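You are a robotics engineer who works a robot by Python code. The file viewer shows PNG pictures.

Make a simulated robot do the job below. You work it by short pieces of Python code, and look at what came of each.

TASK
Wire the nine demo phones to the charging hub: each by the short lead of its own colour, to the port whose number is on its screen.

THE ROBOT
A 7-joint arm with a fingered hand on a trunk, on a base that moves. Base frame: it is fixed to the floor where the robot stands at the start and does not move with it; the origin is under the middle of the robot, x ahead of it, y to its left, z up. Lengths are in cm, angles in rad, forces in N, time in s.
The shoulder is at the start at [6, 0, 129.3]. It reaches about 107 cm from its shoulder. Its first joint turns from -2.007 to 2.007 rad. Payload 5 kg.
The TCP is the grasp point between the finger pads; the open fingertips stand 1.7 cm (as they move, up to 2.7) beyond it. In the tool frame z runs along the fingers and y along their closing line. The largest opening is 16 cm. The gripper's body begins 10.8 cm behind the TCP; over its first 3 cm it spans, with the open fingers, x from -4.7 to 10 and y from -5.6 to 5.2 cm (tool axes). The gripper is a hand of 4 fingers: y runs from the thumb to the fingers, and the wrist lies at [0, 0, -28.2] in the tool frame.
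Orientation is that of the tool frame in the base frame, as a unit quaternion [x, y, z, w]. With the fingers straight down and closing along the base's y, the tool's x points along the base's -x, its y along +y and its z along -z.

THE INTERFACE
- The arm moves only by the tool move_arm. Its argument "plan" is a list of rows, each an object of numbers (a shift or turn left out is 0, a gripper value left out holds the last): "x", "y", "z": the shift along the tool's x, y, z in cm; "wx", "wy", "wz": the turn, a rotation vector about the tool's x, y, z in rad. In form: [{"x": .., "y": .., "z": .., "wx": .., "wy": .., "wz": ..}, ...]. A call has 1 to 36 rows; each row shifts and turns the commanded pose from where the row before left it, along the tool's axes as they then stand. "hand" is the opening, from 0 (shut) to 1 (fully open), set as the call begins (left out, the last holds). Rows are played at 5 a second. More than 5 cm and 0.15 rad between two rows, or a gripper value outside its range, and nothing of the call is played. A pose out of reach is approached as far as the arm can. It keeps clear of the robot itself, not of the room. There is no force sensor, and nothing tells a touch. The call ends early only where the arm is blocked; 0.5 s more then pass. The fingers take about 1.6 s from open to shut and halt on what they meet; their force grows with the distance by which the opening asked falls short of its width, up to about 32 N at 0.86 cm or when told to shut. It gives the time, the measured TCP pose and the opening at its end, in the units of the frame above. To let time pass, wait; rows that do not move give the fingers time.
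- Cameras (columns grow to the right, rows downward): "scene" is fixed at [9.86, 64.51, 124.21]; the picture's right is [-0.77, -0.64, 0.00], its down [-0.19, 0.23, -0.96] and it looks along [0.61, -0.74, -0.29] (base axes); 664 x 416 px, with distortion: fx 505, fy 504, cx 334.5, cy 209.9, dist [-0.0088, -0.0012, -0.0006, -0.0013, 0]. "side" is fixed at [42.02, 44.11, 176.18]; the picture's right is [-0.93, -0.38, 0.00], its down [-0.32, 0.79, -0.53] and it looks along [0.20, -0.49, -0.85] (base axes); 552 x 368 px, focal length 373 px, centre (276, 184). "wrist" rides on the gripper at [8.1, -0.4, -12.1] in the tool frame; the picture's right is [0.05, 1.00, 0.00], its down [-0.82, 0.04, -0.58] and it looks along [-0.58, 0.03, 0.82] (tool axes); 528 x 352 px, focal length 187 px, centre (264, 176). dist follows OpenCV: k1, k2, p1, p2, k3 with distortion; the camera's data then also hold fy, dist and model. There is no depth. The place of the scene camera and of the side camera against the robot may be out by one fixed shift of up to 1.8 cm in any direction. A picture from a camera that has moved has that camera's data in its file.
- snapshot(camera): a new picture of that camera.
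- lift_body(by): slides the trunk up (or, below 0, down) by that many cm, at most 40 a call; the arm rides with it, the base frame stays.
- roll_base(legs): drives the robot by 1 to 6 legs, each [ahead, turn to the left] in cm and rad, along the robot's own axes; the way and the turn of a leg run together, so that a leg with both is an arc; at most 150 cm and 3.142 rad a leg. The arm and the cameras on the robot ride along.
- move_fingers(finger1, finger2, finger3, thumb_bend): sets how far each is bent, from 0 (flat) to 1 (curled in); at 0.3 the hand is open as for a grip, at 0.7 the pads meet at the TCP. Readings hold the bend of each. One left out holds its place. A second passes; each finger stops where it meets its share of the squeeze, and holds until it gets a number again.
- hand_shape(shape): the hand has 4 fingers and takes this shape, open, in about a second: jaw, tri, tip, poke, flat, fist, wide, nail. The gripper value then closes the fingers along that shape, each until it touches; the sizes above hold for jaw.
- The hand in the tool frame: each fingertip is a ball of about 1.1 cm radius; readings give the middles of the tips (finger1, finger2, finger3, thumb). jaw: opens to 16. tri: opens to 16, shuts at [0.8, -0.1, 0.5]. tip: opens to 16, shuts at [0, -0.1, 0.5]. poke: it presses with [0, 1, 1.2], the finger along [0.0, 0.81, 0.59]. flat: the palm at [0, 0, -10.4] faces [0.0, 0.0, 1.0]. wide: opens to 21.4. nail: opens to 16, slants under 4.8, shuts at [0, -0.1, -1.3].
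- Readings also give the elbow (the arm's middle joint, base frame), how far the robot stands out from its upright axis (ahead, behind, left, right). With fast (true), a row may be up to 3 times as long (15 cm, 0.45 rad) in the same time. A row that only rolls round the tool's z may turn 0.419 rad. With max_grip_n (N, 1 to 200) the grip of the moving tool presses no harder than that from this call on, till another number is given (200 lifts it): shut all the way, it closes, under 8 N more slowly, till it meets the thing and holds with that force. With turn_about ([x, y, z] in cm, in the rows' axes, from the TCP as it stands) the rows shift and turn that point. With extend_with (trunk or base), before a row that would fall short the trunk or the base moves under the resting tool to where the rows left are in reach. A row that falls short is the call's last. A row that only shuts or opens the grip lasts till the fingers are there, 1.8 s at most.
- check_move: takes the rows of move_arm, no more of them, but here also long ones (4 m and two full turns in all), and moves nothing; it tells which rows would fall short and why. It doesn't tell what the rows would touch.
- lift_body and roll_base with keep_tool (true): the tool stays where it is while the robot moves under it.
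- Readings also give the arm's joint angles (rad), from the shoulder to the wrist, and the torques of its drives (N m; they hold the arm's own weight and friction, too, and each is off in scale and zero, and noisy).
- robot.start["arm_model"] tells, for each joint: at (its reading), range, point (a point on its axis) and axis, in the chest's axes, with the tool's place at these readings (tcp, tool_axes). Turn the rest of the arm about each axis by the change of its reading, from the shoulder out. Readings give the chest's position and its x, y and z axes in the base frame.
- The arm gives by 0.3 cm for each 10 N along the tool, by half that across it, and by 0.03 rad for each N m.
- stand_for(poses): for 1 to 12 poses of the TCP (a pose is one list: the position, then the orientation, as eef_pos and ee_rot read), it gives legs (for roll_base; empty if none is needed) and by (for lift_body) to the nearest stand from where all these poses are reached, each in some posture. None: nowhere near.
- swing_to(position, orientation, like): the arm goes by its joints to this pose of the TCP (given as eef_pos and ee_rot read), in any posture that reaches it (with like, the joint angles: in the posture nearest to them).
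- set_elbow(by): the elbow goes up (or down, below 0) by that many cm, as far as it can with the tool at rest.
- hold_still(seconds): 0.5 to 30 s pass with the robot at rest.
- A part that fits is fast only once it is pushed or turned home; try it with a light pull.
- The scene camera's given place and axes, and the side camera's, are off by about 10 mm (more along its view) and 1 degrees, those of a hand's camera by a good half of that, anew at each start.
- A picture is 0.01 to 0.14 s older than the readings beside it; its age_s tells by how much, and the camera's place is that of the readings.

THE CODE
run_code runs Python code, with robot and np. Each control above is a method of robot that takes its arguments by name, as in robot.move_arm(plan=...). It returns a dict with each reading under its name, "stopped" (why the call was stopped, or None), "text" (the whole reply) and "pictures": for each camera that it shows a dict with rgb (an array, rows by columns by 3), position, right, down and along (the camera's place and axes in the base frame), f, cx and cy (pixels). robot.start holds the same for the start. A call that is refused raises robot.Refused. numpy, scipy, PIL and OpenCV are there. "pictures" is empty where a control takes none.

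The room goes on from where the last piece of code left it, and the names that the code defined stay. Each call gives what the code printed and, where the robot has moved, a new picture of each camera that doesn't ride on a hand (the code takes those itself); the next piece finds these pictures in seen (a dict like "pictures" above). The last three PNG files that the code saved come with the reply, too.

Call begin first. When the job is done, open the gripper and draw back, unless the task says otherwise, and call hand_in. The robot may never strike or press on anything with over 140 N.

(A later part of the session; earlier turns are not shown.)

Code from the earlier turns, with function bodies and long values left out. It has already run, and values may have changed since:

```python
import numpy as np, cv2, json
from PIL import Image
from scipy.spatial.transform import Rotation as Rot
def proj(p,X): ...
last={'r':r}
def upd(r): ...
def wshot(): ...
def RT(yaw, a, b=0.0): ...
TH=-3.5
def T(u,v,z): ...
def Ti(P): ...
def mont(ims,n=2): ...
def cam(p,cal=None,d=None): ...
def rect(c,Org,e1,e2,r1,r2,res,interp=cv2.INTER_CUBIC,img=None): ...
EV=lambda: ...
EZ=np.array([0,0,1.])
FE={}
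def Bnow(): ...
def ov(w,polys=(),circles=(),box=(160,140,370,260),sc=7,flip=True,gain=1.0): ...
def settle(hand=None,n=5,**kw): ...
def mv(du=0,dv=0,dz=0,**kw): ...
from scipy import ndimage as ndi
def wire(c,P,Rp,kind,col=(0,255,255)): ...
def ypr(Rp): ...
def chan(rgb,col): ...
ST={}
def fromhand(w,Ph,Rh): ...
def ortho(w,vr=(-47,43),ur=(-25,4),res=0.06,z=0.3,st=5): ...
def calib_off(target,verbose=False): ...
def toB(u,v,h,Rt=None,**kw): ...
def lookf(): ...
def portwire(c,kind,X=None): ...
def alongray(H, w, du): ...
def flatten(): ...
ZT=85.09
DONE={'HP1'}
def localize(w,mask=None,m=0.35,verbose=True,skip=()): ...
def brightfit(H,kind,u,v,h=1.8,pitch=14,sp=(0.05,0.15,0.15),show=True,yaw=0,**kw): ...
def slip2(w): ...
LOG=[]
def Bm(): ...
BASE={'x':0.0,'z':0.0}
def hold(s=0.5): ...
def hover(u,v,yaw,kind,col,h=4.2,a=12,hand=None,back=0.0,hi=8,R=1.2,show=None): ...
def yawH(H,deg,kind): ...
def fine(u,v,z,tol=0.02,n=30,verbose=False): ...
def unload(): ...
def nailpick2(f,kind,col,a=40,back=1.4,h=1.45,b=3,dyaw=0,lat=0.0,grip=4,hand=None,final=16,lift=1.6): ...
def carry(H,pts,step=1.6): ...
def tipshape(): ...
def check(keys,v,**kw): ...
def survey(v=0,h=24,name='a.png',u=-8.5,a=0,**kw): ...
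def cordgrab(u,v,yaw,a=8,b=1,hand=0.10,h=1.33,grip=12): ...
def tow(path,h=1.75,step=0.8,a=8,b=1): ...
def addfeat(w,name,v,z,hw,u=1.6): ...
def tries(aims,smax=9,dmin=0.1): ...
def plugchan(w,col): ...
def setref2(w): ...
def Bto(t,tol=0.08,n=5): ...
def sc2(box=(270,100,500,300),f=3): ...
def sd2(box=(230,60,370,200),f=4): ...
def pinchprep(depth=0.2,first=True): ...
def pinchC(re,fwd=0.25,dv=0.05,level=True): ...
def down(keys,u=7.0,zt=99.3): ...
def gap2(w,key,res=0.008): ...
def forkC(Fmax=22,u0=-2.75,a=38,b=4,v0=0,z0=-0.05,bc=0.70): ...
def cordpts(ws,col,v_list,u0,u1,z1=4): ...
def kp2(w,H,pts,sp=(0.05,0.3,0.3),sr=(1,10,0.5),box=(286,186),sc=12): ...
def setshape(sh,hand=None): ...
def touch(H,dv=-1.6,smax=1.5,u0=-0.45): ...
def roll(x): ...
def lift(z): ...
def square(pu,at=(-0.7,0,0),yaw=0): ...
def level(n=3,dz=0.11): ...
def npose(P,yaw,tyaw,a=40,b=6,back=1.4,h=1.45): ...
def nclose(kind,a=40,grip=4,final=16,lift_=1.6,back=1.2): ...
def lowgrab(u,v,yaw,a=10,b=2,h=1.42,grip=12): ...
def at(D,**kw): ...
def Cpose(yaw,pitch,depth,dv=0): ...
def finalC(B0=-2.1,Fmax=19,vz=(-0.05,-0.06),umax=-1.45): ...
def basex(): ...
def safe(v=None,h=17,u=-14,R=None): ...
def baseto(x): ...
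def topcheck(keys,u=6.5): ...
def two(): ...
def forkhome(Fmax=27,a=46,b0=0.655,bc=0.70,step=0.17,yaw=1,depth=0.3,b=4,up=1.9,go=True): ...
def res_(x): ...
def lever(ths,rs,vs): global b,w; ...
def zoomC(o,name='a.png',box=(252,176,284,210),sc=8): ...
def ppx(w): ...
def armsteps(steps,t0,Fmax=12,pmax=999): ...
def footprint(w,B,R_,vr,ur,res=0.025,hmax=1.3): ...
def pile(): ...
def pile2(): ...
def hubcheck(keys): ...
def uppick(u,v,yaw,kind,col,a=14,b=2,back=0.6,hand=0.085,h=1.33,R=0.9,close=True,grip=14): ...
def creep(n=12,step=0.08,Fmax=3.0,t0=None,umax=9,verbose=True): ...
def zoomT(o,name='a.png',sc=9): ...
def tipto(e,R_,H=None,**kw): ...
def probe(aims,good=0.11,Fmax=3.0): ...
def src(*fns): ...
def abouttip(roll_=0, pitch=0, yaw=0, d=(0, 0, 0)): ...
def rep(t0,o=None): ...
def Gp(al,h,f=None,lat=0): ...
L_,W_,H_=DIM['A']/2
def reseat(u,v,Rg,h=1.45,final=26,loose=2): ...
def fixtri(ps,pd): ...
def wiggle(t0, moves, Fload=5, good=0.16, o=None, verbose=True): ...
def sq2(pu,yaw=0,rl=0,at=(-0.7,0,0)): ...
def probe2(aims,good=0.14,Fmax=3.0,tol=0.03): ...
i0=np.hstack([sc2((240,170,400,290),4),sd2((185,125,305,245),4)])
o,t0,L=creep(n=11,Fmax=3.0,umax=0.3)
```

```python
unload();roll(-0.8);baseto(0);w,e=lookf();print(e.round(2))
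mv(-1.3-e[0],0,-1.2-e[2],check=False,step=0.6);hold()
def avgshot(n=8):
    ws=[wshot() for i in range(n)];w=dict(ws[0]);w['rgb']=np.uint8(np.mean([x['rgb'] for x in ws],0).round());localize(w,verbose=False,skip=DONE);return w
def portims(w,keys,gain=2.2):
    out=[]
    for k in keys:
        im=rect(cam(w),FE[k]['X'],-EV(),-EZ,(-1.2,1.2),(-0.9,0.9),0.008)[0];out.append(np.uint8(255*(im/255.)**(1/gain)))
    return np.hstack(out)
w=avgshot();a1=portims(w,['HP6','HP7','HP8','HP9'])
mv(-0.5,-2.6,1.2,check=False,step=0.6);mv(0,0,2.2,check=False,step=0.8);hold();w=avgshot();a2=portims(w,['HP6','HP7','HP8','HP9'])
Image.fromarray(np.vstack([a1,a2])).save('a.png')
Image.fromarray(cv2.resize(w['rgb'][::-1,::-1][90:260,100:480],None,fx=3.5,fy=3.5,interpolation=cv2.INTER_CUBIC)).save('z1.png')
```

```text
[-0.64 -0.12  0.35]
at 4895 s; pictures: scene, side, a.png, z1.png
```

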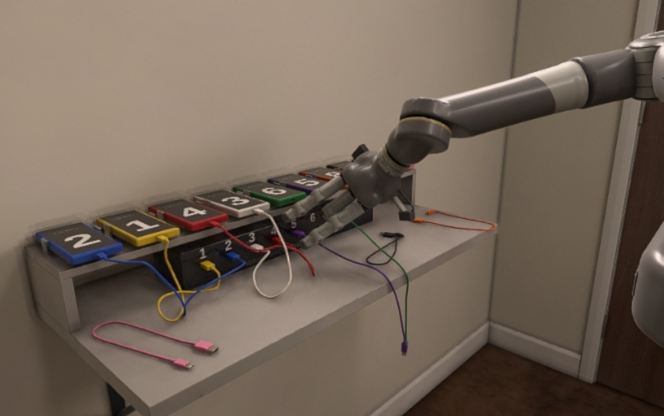

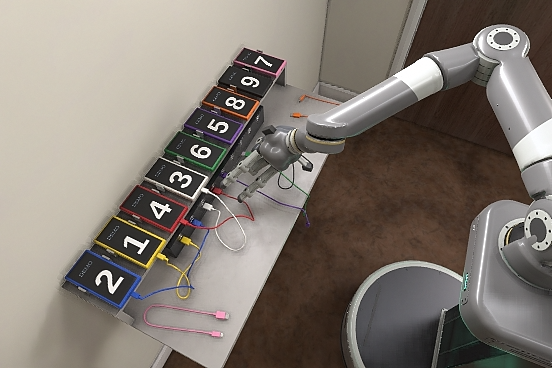

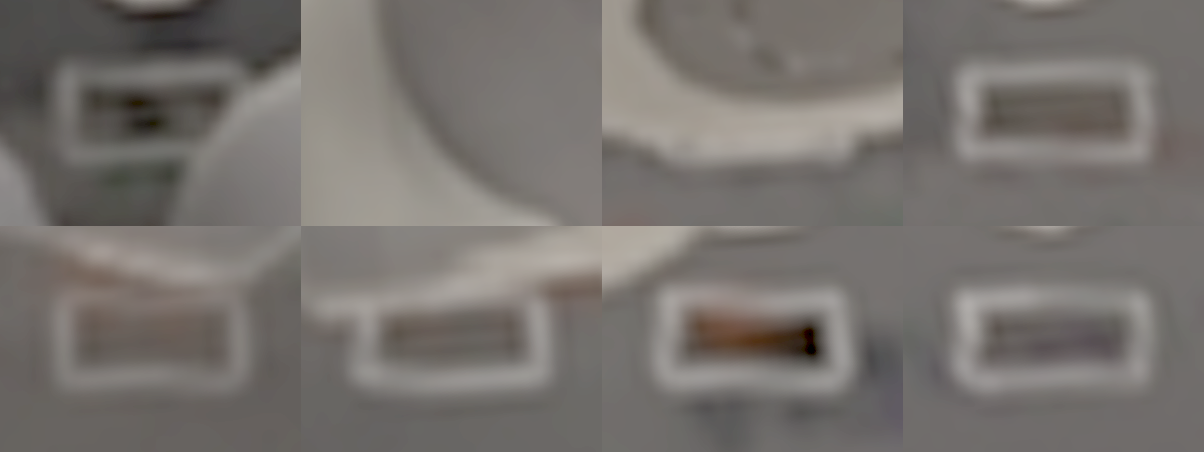

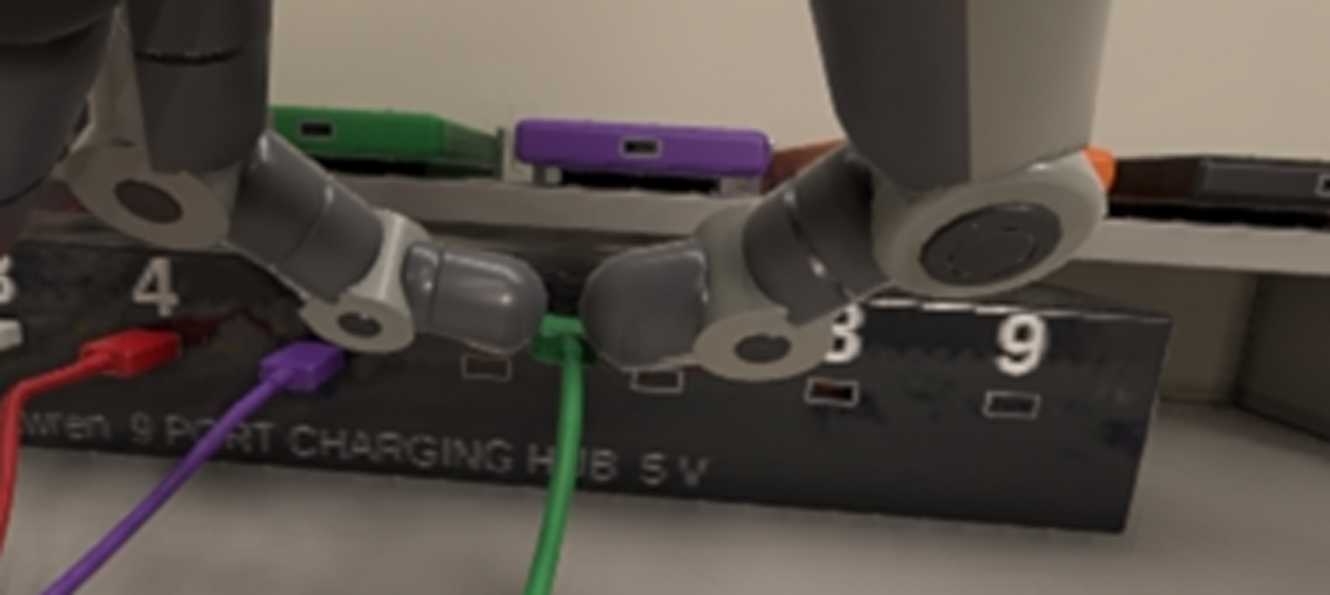

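```python
r=settle(0.0,max_grip_n=32);flatten()
Hold=ST['H'];Ry=Rot.from_euler('y',5.5,degrees=True);r_=np.array([-0.9,0,0]);H=(Hold[0]+Hold[1].apply(r_-Ry.apply(r_)),Hold[1]*Ry)
H=brightfit(H,'A',-6.0,-8.7,h=3.2,pitch=18,sp=(0.03,0.1,0.1),sr=(3,4,1));wb=ST['wb'];print(wb['tips'][[1,3]])
```

```text
idle [3.01, 12.58, -1.6] [-2.97, 12.41, -1.41]
  edges {'botR': (-0.12, 2)}
 [-6.23 -8.75 88.34] [  0.04 -17.47   0.44] rms 0.39 n 2 dx [-0.    0.   -0.03  0.39 -0.75 -0.01]
[[-0.02  0.35 -1.72]
 [ 0.03 -1.38 -1.07]]
at 4901 s; pictures: scene, side, z1.png
```

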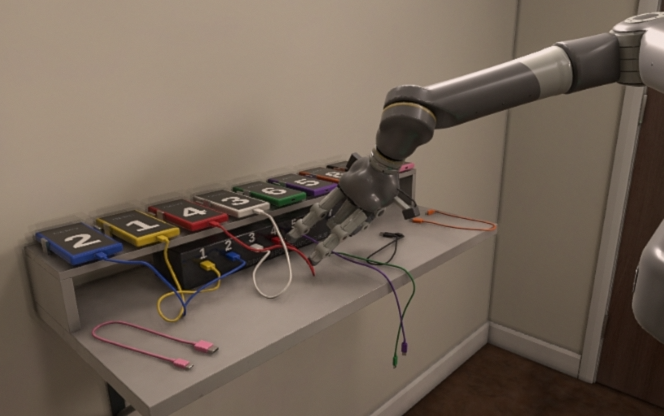

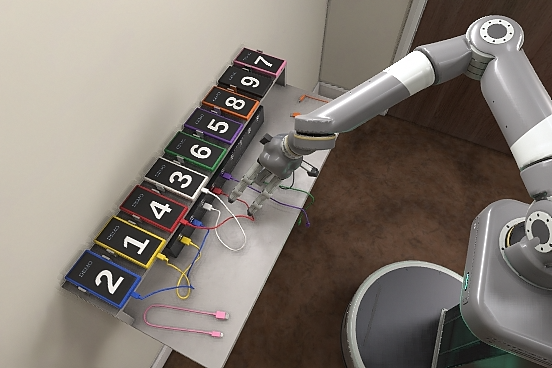

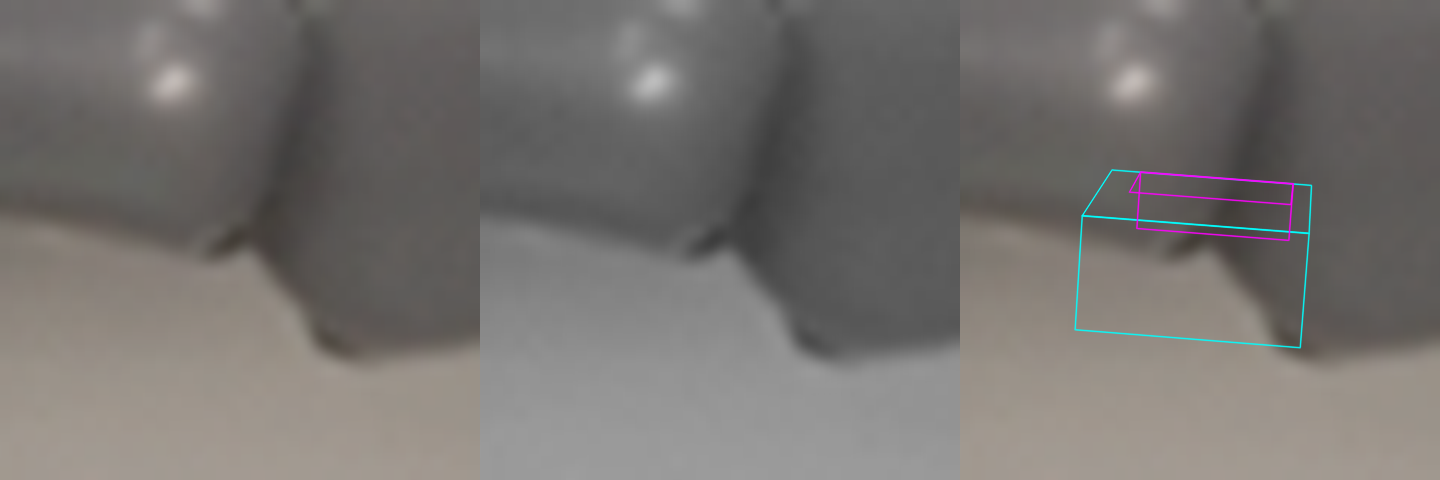

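```python
mv(0.5,-1,5,check=False);safe(v=-10,h=12,u=-8,R=RT(TH,0));settle(0.10,max_grip_n=32);flatten();toB(-5,-10,10,RT(TH,0));hold();w=calib_off(None);w1=w
Image.fromarray(ortho(w,vr=(-26,10),ur=(-20,3),res=0.03,st=2)).save('a.png')
Image.fromarray(sc2((280,200,440,380),4)).save('z1.png')
```

```text
idle [2.99, 12.62, -1.61] [-2.97, 12.7, -1.72]
at 4908 s; pictures: scene, side, a.png, z1.png
```

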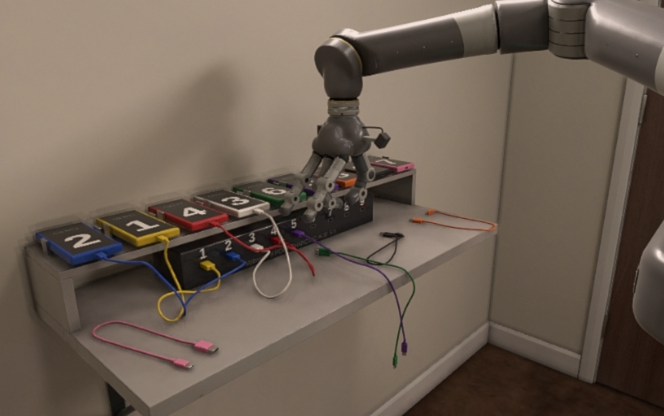

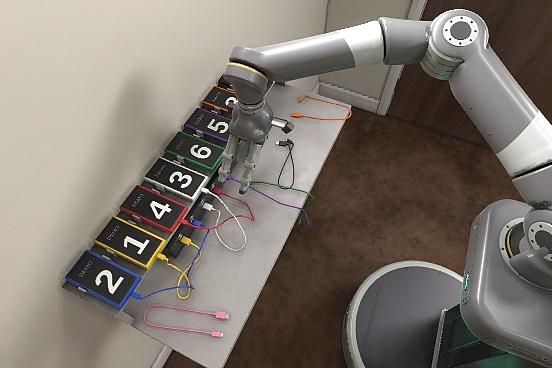

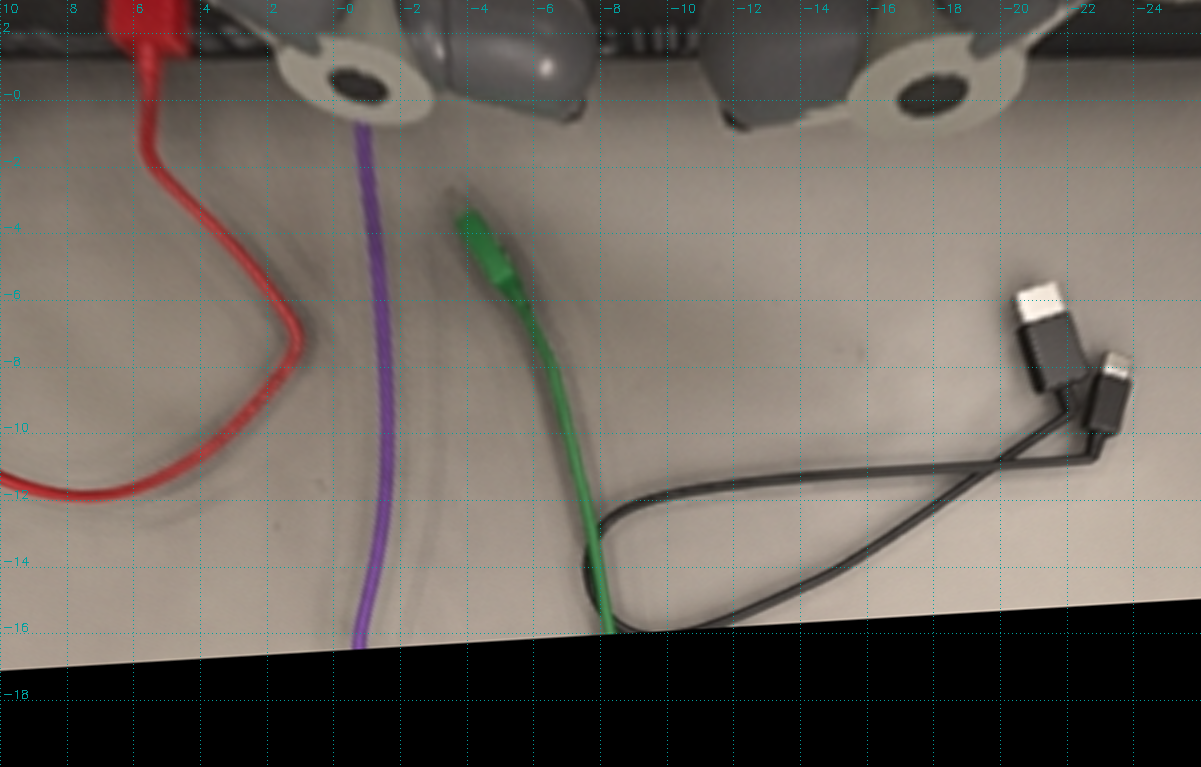

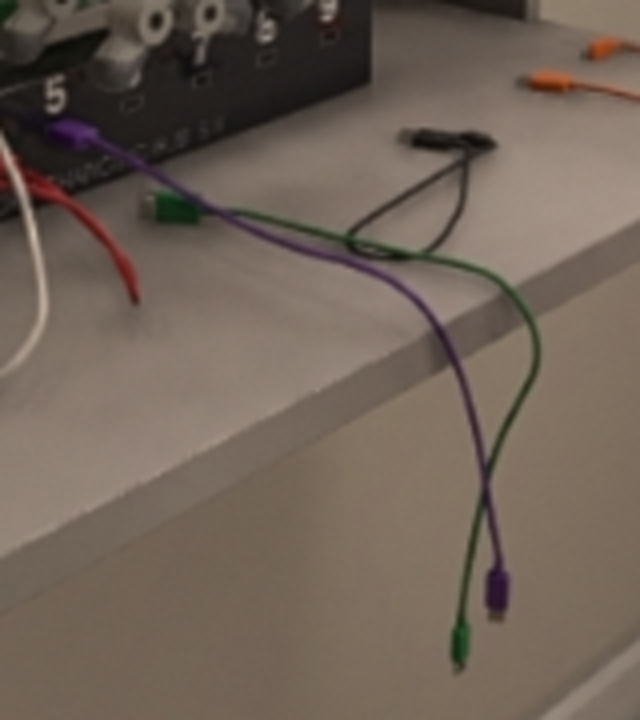

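```python
w_,P_,R_h=ST['whang'];c=cam(w_);X5=FE['HP5']['X'];print(Ti(P_)-Ti(X5),np.round(ypr(R_h),1),Ti(c['position'])-Ti(X5))
u_,v_=np.int32(proj(c,P_));bx=(u_-22,v_-22,u_+22,v_+22)
Image.fromarray(mont([ov(w_,[],box=bx,sc=12,gain=1.7),ov(w_,portwire(c,'A',X5)+wire(c,P_,R_h,'A'),box=bx,sc=12,gain=1.7)],2)).save('a.png')
print([k for k in ST]);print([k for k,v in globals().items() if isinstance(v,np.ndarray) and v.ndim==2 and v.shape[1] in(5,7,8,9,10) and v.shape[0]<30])
```

```text
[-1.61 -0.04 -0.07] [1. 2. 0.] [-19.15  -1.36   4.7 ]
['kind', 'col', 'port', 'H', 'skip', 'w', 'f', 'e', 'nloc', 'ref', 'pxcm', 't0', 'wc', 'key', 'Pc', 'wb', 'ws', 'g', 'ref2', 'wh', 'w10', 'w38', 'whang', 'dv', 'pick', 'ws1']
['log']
at 4908 s; pictures: a.png
```

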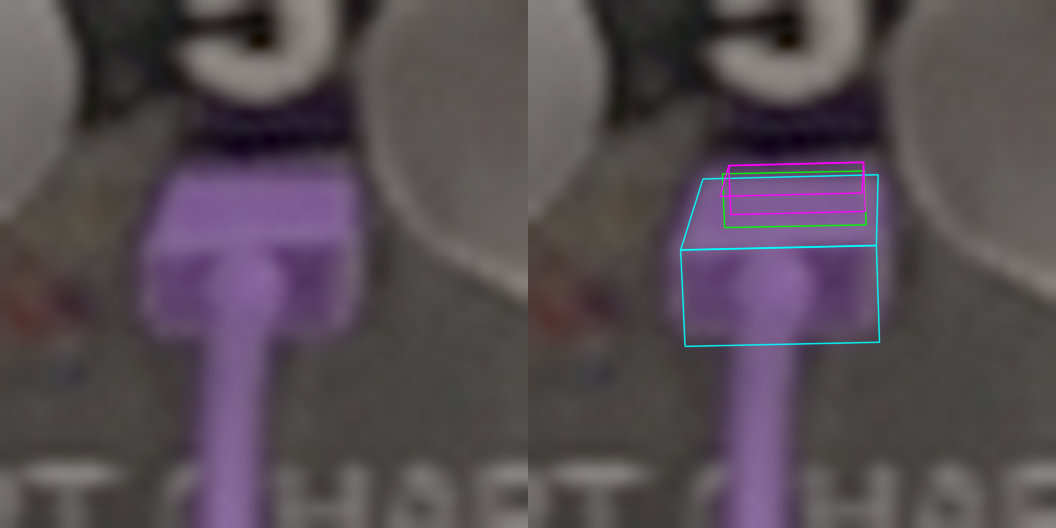

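```python
toB(-16,-10,8,RT(TH,8),step=2);hold();w=calib_off(None);wa=w
toB(-16,-14,8,step=2);hold();wb_=calib_off(None)
def cordu(ws,col,u_list,v0,v1,z1=4):
    out=[];chs=[ndi.gaussian_filter(chan(w['rgb'],col),0.7) for w in ws]
    for u in u_list:
        V,Z=np.meshgrid(np.arange(v0,v1,0.04),np.arange(-1,z1,0.04));X=np.array([T(u,v,ZT+z) for v,z in zip(V.ravel(),Z.ravel())])
        S=sum(ndi.map_coordinates(ch,(proj(cam(w),X)-0.5).T[::-1],order=1,mode='nearest') for w,ch in zip(ws,chs));i=np.argmax(S);out.append((u,round(V.ravel()[i],2),round(Z.ravel()[i],2)))
    return out
print(cordu([wa,wb_],'green',[-17,-18.5,-20,-21.5],-13,-6))
Image.fromarray(ortho(wa,vr=(-20,4),ur=(-26,-10),res=0.025,st=2)).save('a.png')
```

```text
[(-17, np.float64(-8.52), np.float64(0.68)), (-18.5, np.float64(-8.76), np.float64(0.8)), (-20, np.float64(-8.96), np.float64(0.56)), (-21.5, np.float64(-9.16), np.float64(-0.2))]
at 4912 s; pictures: scene, side, a.png
```

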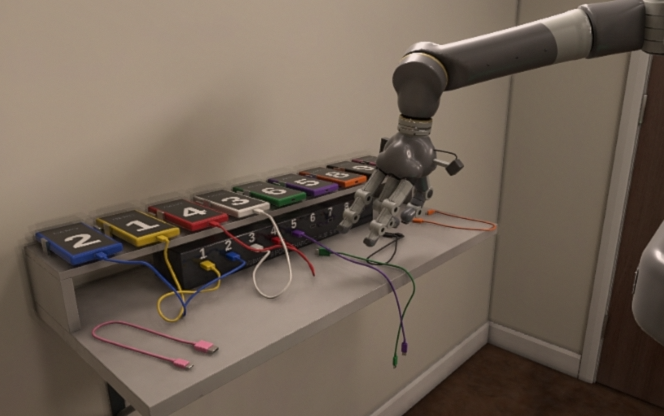

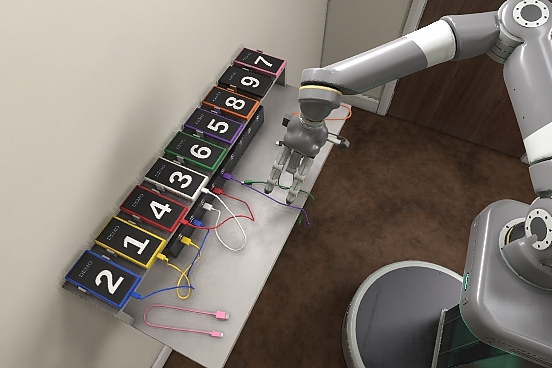

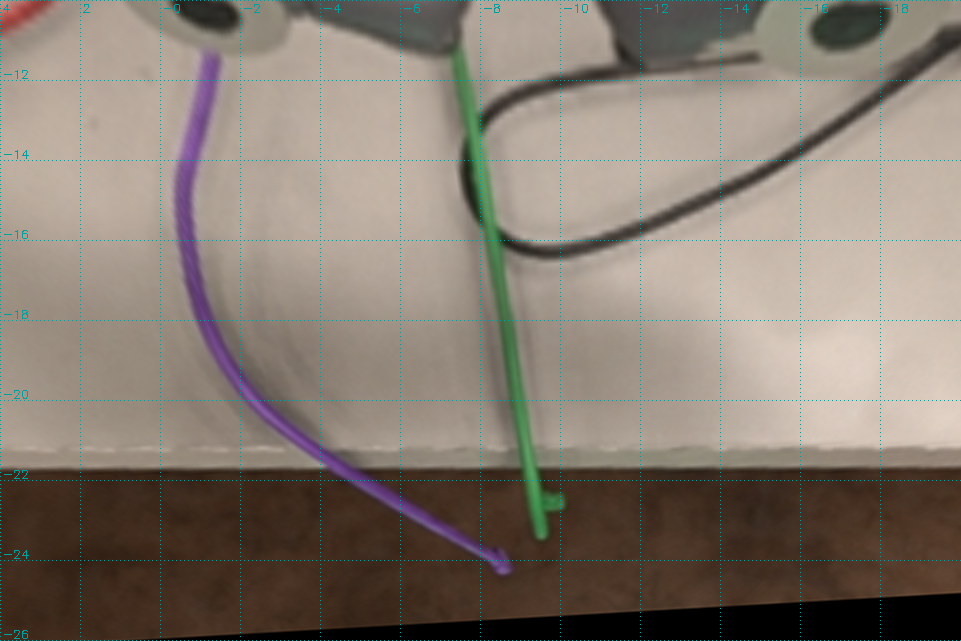

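```python
toB(-18.9,-8.8,5,RT(TH+8,10,3),step=1.5)
gap=lowgrab(-18.8,-8.8,8,a=10,b=3,h=1.6,grip=12);flatten()
ims=[]
toB(-16,-10,7,step=1.0);ims.append(sc2((280,130,460,380),2.5))
toB(-15,-11,16,step=1.0);ims.append(sc2((280,130,460,380),2.5))
Image.fromarray(np.hstack(ims)).save('z1.png')
```

```text
grab h 1.4000000000000001 Fz 0 gap 0.31
  idle [3.0, 12.6, -1.65] [-3.03, 12.58, -1.58]
at 4930 s; pictures: scene, side, a.png, z1.png
```

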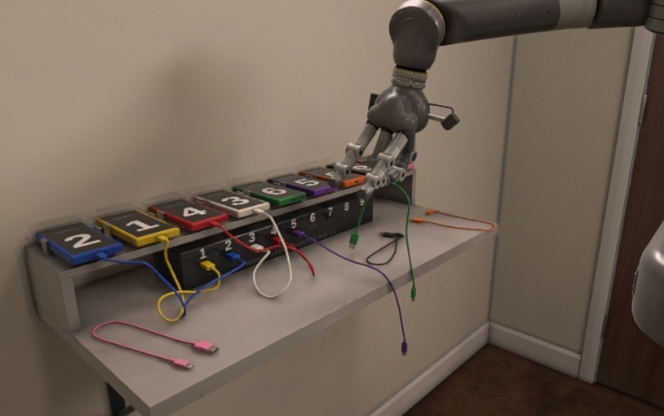

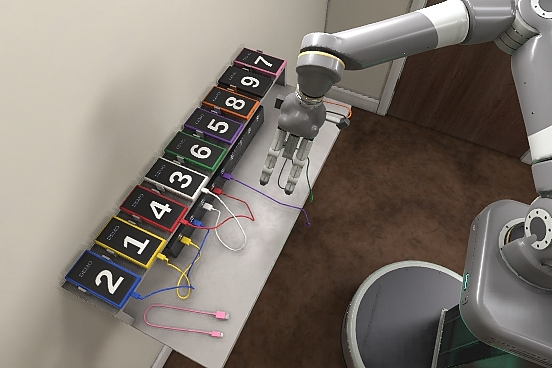

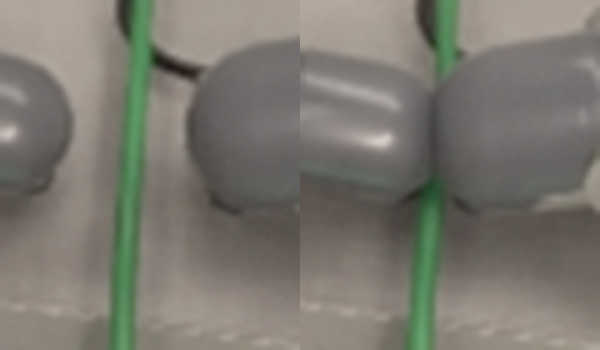

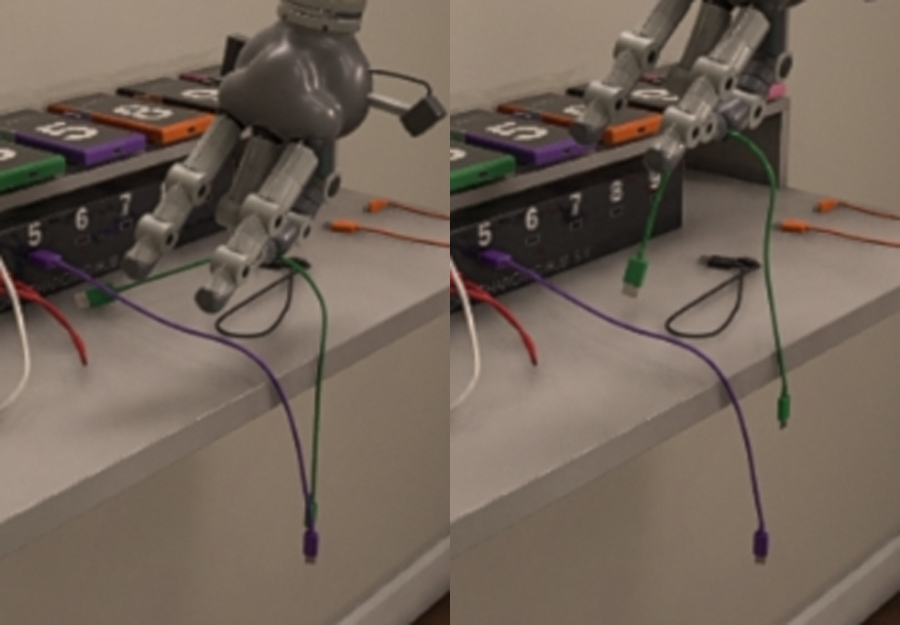

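```python
ims=[]
toB(-16,-11,29,step=1.5);toB(-14,10,30,RT(TH+60,10,3),step=2,rstep=0.1);toB(-12.5,18.5,28,RT(TH+70,10,3),step=1.5);hold(1.5)
Image.fromarray(np.hstack([sc2((150,80,370,380),2.5),cv2.resize(sd2((170,170,330,330),4),(750,750))])).save('a.png')
```

```text
at 4939 s; pictures: scene, side, a.png
```

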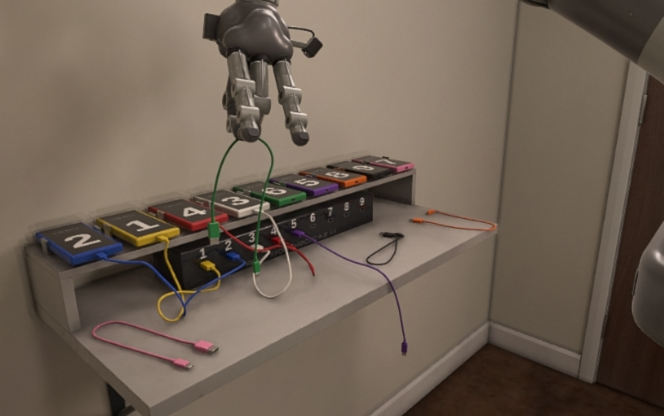

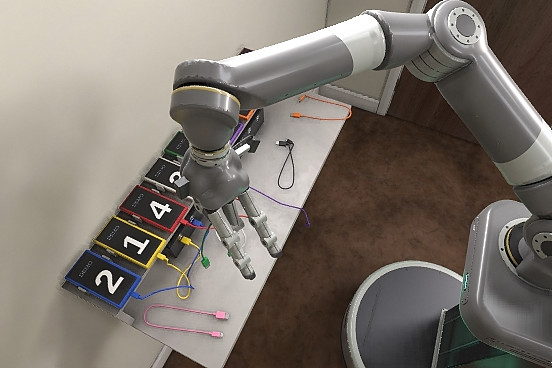

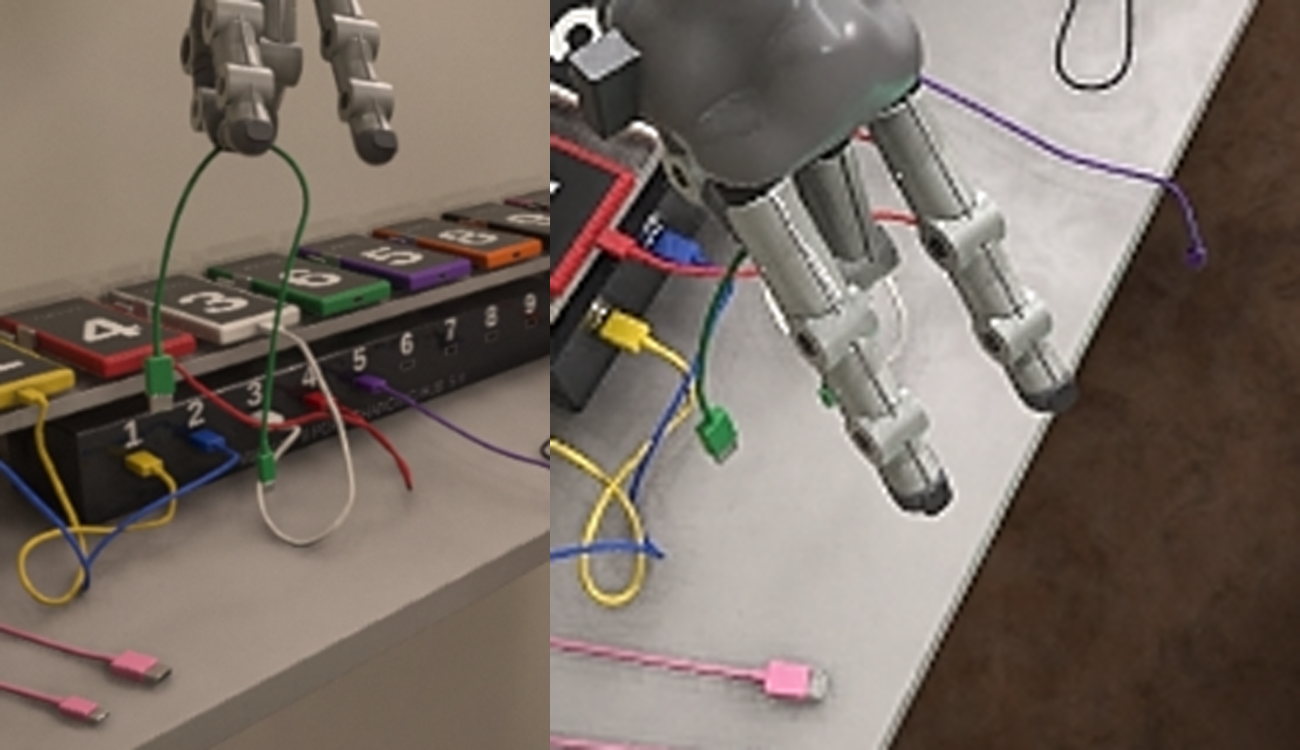

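```python
pa=fixtri((214.5,243),(206.5,268));pc=fixtri((257,274),(229.5,255.5));print(pa.round(1),pc.round(1))
ims=[]
hC=28-pc[2];hA=28-pa[2];print(hC,hA)
toB(-11.5,19,hC+0.5,step=1.2);toB(-12,19,hC-1.5,step=0.8);ims.append(sc2((150,130,400,390),2.2))
toB(-13.5,19,hA-0.5,step=1.0);ims.append(sc2((150,130,400,390),2.2))
toB(-18,18,hA-4,step=1.0);toB(-22,16.5,6,step=1.0);ims.append(sc2((150,130,400,390),2.2))
Image.fromarray(np.hstack(ims)).save('a.png')
```

```text
[-10.9  23.8  12.4] [-12.   17.4   5.7]
22.28934856708716 15.647667269124682
at 4947 s; pictures: scene, side, a.png
```

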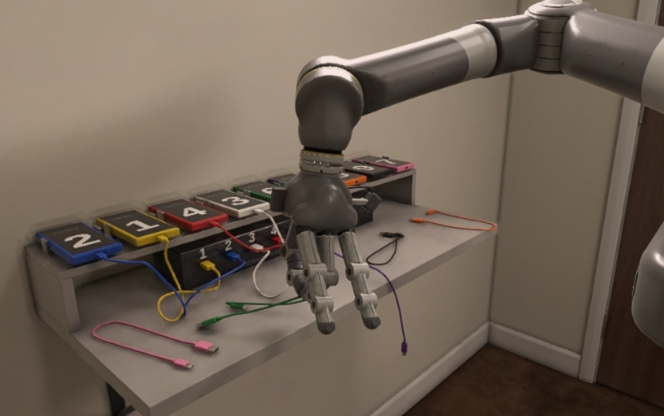

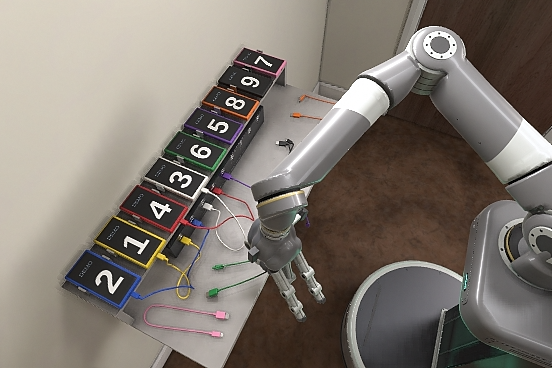

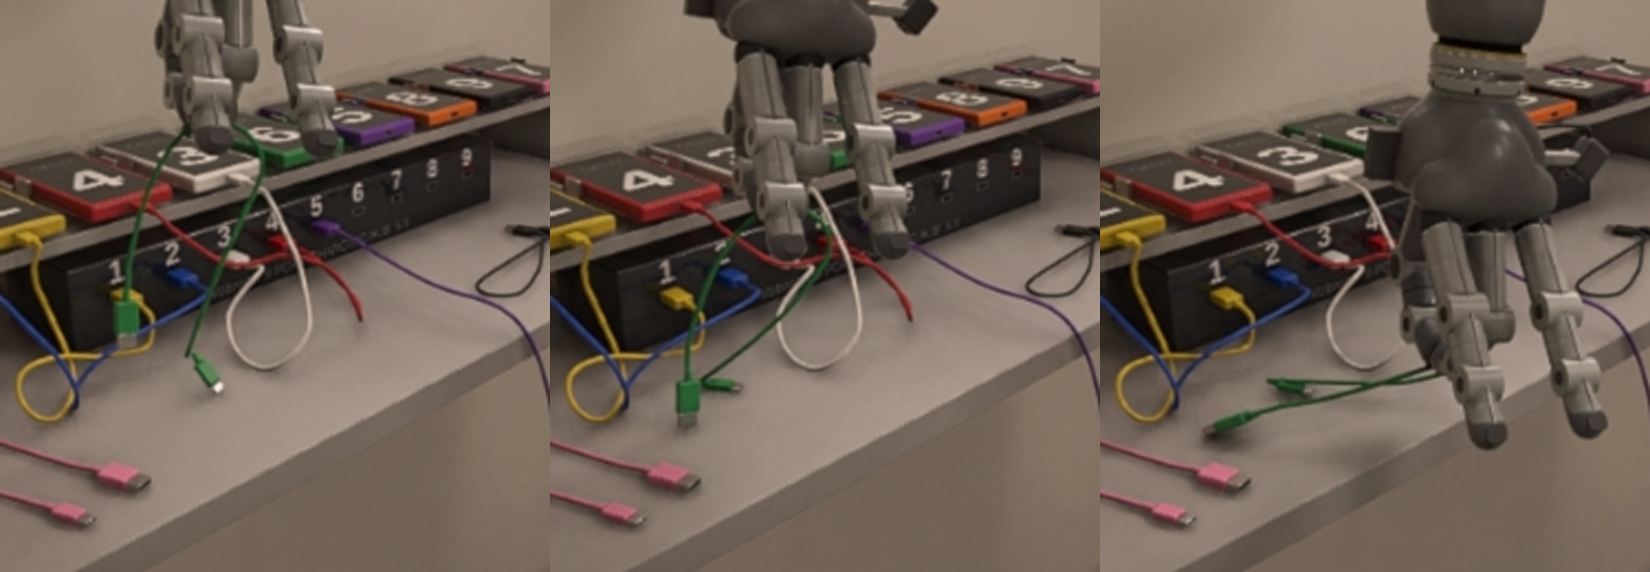

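```python
toB(-24.5,14,1.8,step=0.8);settle(0.2,max_grip_n=32);flatten();mv(0,0,5,step=1);hold(0.5)
toB(-14,21,9,RT(TH+40,0),step=1.5);hold();w=calib_off(None);w1=w
Image.fromarray(ortho(w,vr=(6,38),ur=(-28,-4),res=0.035,st=2)).save('a.png')
Image.fromarray(np.hstack([sc2((170,260,380,360),4),sd2((195,225,315,325),4)])).save('z1.png')
```

```text
idle [3.04, 12.42, -1.35] [-3.02, 12.71, -1.68]
at 4956 s; pictures: scene, side, a.png, z1.png
```

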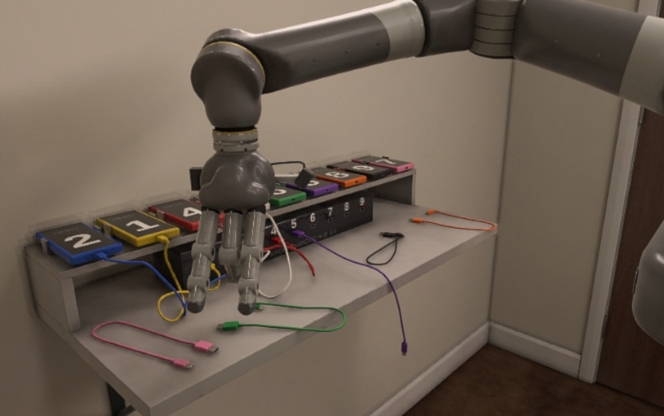

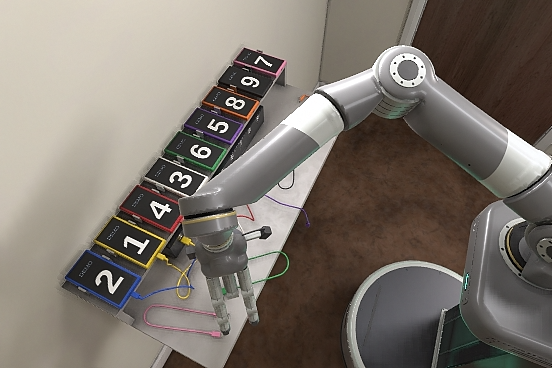

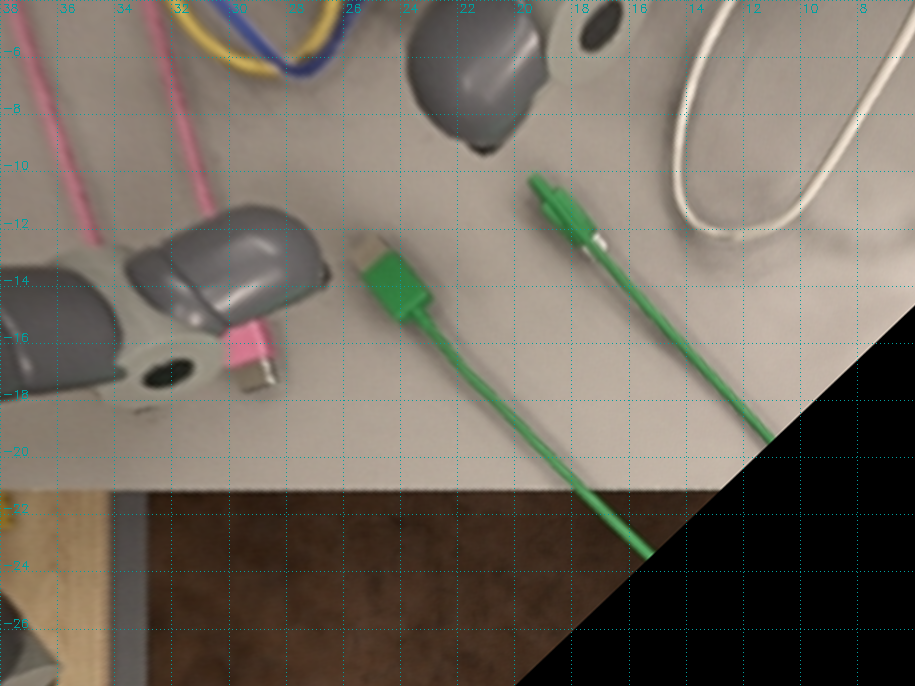

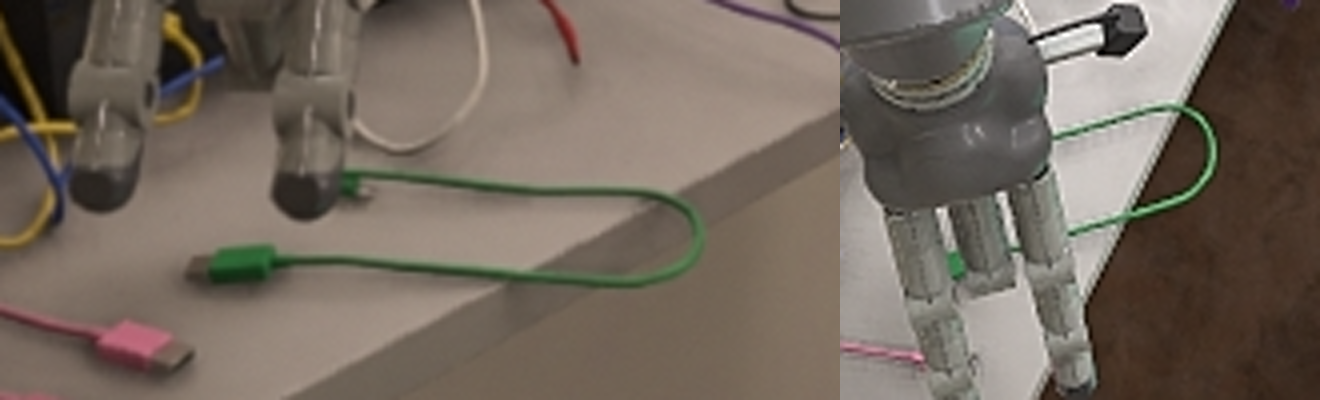

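```python
settle(0.10,max_grip_n=32)
w,f=hover(-14.0,24.2,38,'A','green',hand=0.1);flatten()
H=nailpick2(f,'A','green',a=40,back=1.4,h=1.42,b=3,hand=0.1,final=22);ST['H']=H
import shutil;shutil.copy('a.png','z2.png')
carry(H,[(-17,23,7,38),(-22,21,13,35),(-24,18,22,25),(-24,14,31,15),(-23,12,38,5)],step=1.1)
carry(H,[(-22,-8.5,38,0)],step=1.5);hold(1.0);carry(H,[(-21,-8.5,19,0)],step=1.5);hold(0.5)
carry(H,[(-15,-8.5,11,0),(-9,-8.7,7,0)],step=1.2)
H=brightfit(H,'A',-6.0,-8.7,h=3.4,pitch=17,sp=(0.05,0.2,0.15),sr=(5,4,3));wb=ST['wb'];ST['H']=H;print(wb['tips'])
Image.fromarray(sc2((280,150,520,400),3)).save('a.png')
```

```text
hover [-14.1   24.16  85.47] [40.84 -0.    0.  ] rms 0.3 n 60 dx [-0.    0.   -0.    0.    0.    0.03]
  idle [3.03, 12.53, -1.58] [-2.97, 12.6, -1.58]
  err [-0.01  0.01 -0.65] k 1 Fz 1 n 48 0.33
  err [-0.14  0.09 -0.1 ] k 1 Fz 2 n 48 0.67
  err [ 0.    0.1  -0.08] k 1 Fz -0 n 37 0.43
  err [0.1  0.02 0.02] k 1 Fz 1 n 48 0.47
  idle [3.02, 12.59, -1.64] [-2.99, 12.51, -1.55]
  gap 1.37 [ 0.03  1.28 -1.15] [ 0.01 -1.69 -1.32]
  edges {'left': (-0.07, 1), 'right': (-0.06, 1), 'botL': (0.09, 3), 'botR': (-0.01, 3), 'rearR': (1.02, 2), 'tip': (0.01, 8)}
 [-5.79 -8.8  88.4 ] [ -0.12 -19.63   1.72] rms 0.34 n 18 dx [ 0.    0.04  0.06  1.88  2.56 -0.35]
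[[ 3.02 12.59 -1.64]
 [ 0.03  1.28 -1.15]
 [-2.95 12.67 -1.6 ]
 [ 0.01 -1.69 -1.32]]
at 5005 s; pictures: scene, side, z2.png, z1.png, a.png
```

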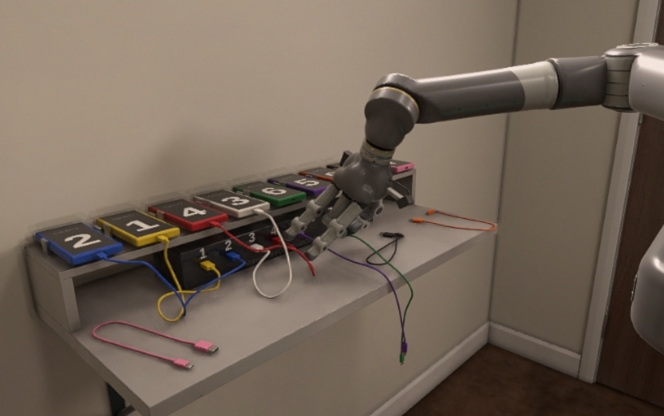

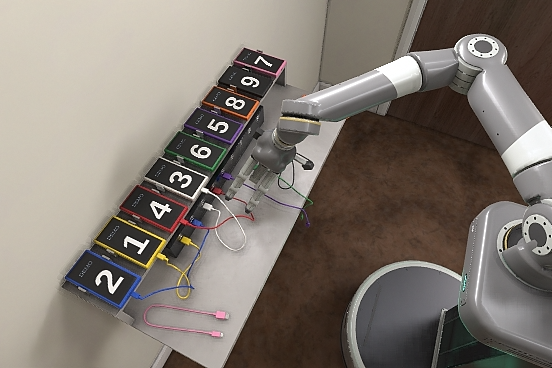

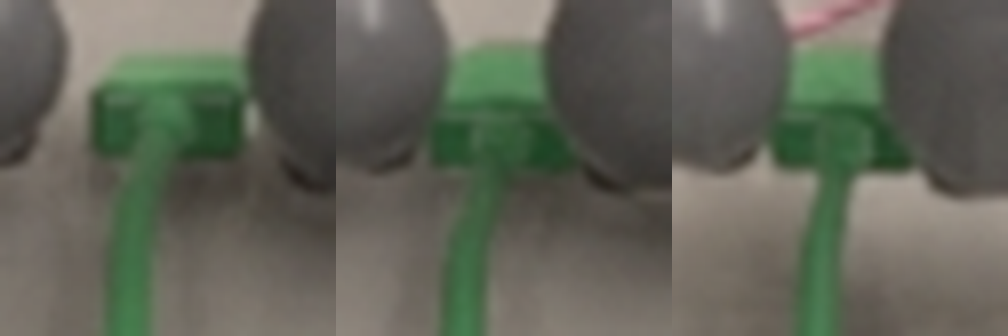

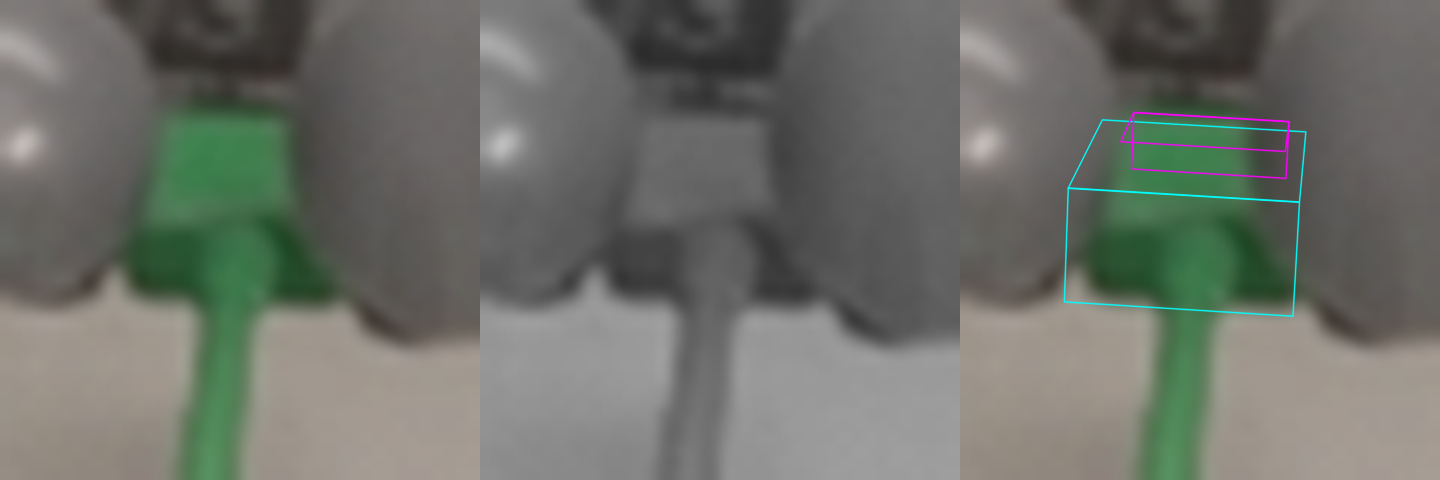

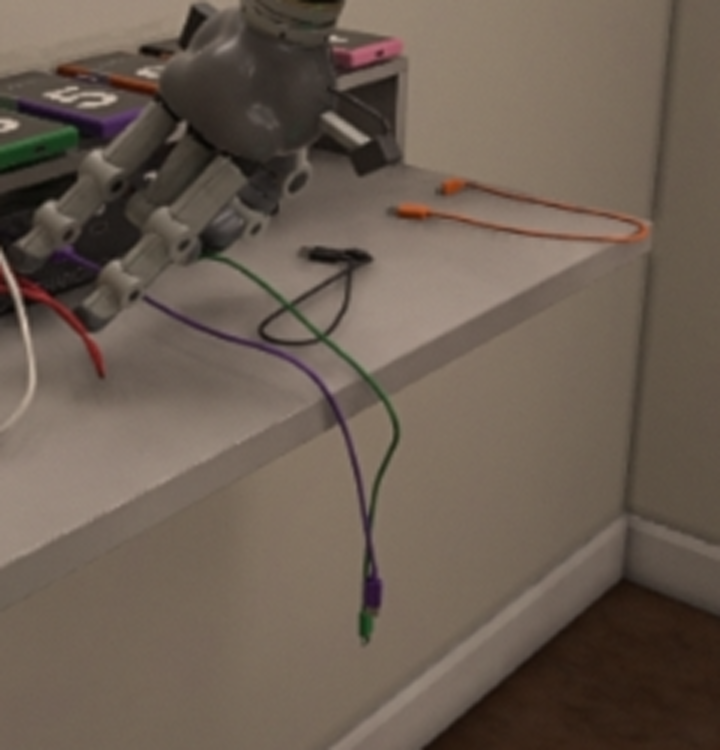

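```python
wb=avgshot(6);ST['wb']=wb
def vedge(w,xs,y0,y1,ch,box=(286,186),sc=12):
    # sub-pixel vertical position (zoom px) of the strongest edge between y0 and y1 at zoom columns xs
    im=ndi.spline_filter(ch.astype(float));ys=np.arange(y0,y1,0.5);out=[]
    for x in xs:
        v=ndi.map_coordinates(im,[box[1]-ys/sc-0.5,np.full(len(ys),box[0]-x/sc-0.5)],order=3,prefilter=False);g=np.abs(np.gradient(v));g=np.maximum(g-0.4*g.max(),0);i=np.argmax(g);m=np.abs(ys-ys[i])<14;out.append((g[m]@ys[m])/g[m].sum())
    return np.array(out)
Lm=wb['rgb'].astype(float).mean(2);Rd=wb['rgb'][...,0].astype(float);Gr=wb['rgb'][...,1].astype(float)
xs=[150,162,174,282,294,306,318];yb=vedge(wb,xs,275,325,Rd);print(yb.round(1),np.degrees(np.polyfit(xs,yb,1)[0]).round(2))
xs2=[180,195,210,225,240,255,270];yt=vedge(wb,xs2,95,140,Gr);print(yt.round(1),np.degrees(np.polyfit(xs2,yt,1)[0]).round(2))
H0=(ST['H'][0],RT(0,40).inv()*Rot.from_euler('x',-1.3,degrees=True))
pts=[((L_,0,H_),(None,yt.mean()-1)),((-L_,0.5,-H_),(None,yb[:3].mean()+10)),((-L_,-0.45,-H_),(None,yb[3:].mean()+10)),((-L_,W_,0),(120,None)),((-L_,0,0),(234,None))]
H=kp2(wb,H0,pts,sp=(0.03,0.3,0.3),sr=(3,1.5,0.5));P,Rq=fromhand(wb,*H);print(np.round(ypr(Rq),1),H[0].round(2),(RT(0,40)*H[1]).as_euler('xyz',degrees=True).round(1))
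Image.fromarray(mont([ov(wb,box=(246,146,286,186),sc=12,gain=1.4),ov(wb,wire(cam(wb),P,Rq,'A'),box=(246,146,286,186),sc=12,gain=1.4)],2)).save('z1.png')
```

```text
[300.1 302.1 302.9 307.8 308.1 309.1 309.1] 2.85
[116.9 115.1 114.5 115.7 117.2 118.8 119.4] 2.4
  kp dx [-0.   -0.08  0.02] [ 1.1 -0.9 -0. ] res [-0.05 -0.    0.05  0.04 -0.03]
[  0.2 -16.    0.8] [-0.49 -0.15  0.45] [-0.2 -0.9  0. ]
at 5006 s; pictures: z1.png
```

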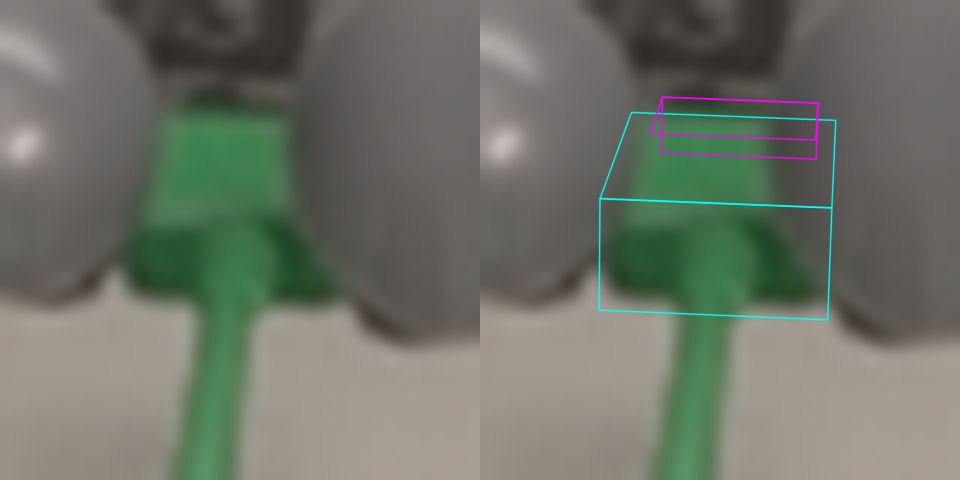

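```python
H=yawH(H,0.3,'A');ST['H']=H
sq2(0,0.3,0,at=(-2.0,-1.6,0.2));sq2(0,0.3,0,at=(-0.8,-1.6,0))
fine(-0.45,-1.6,0,tol=0.1);o,t0,L=creep(n=12,Fmax=2.2,umax=0.5);d0=L[-1,0];roll(-0.6)
ST['H']=H=alongray(H,wb,-d0);mv(0,1.6,0,check=False,step=0.6)
o,t0,L=probe2([(0.0,0.02)],good=0.05);print(slip2(o[-1]),np.round(ypr(ST['f'][1]),1));zoomT(o[-4:])
```

```text
sq [-1.97 -1.61  0.25] [ 0.4 -0.2 -0. ] tool [-0.1 38.9  0.3] {'hub/f3': 0.14}
  sq [-0.79 -1.63 -0.11] [ 0.5 -0.3 -0.1] tool [ 0.  38.8  0.2] {'hub/f3': 0.05}
  fine M [-0.45 -1.56  0.01]
   [-0.39 -1.55 0.01|3 0 -1] [-0.28 -1.53 -0.04|1 1 -1] [-0.26 -1.54 0.02|3 0 1]
  fine rmmmllllm [-0.24 -0.04  0.04]
  aim 0.0 0.02 -> [ 0.21 -0.01  0.03] F [ 3. -0.  0.] slip [-0.5 -0.1 -0.1]
[-0.45 -0.05 -0.05] [ 0.4 -0.2 -0. ]
at 5030 s; pictures: scene, side, a.png
```

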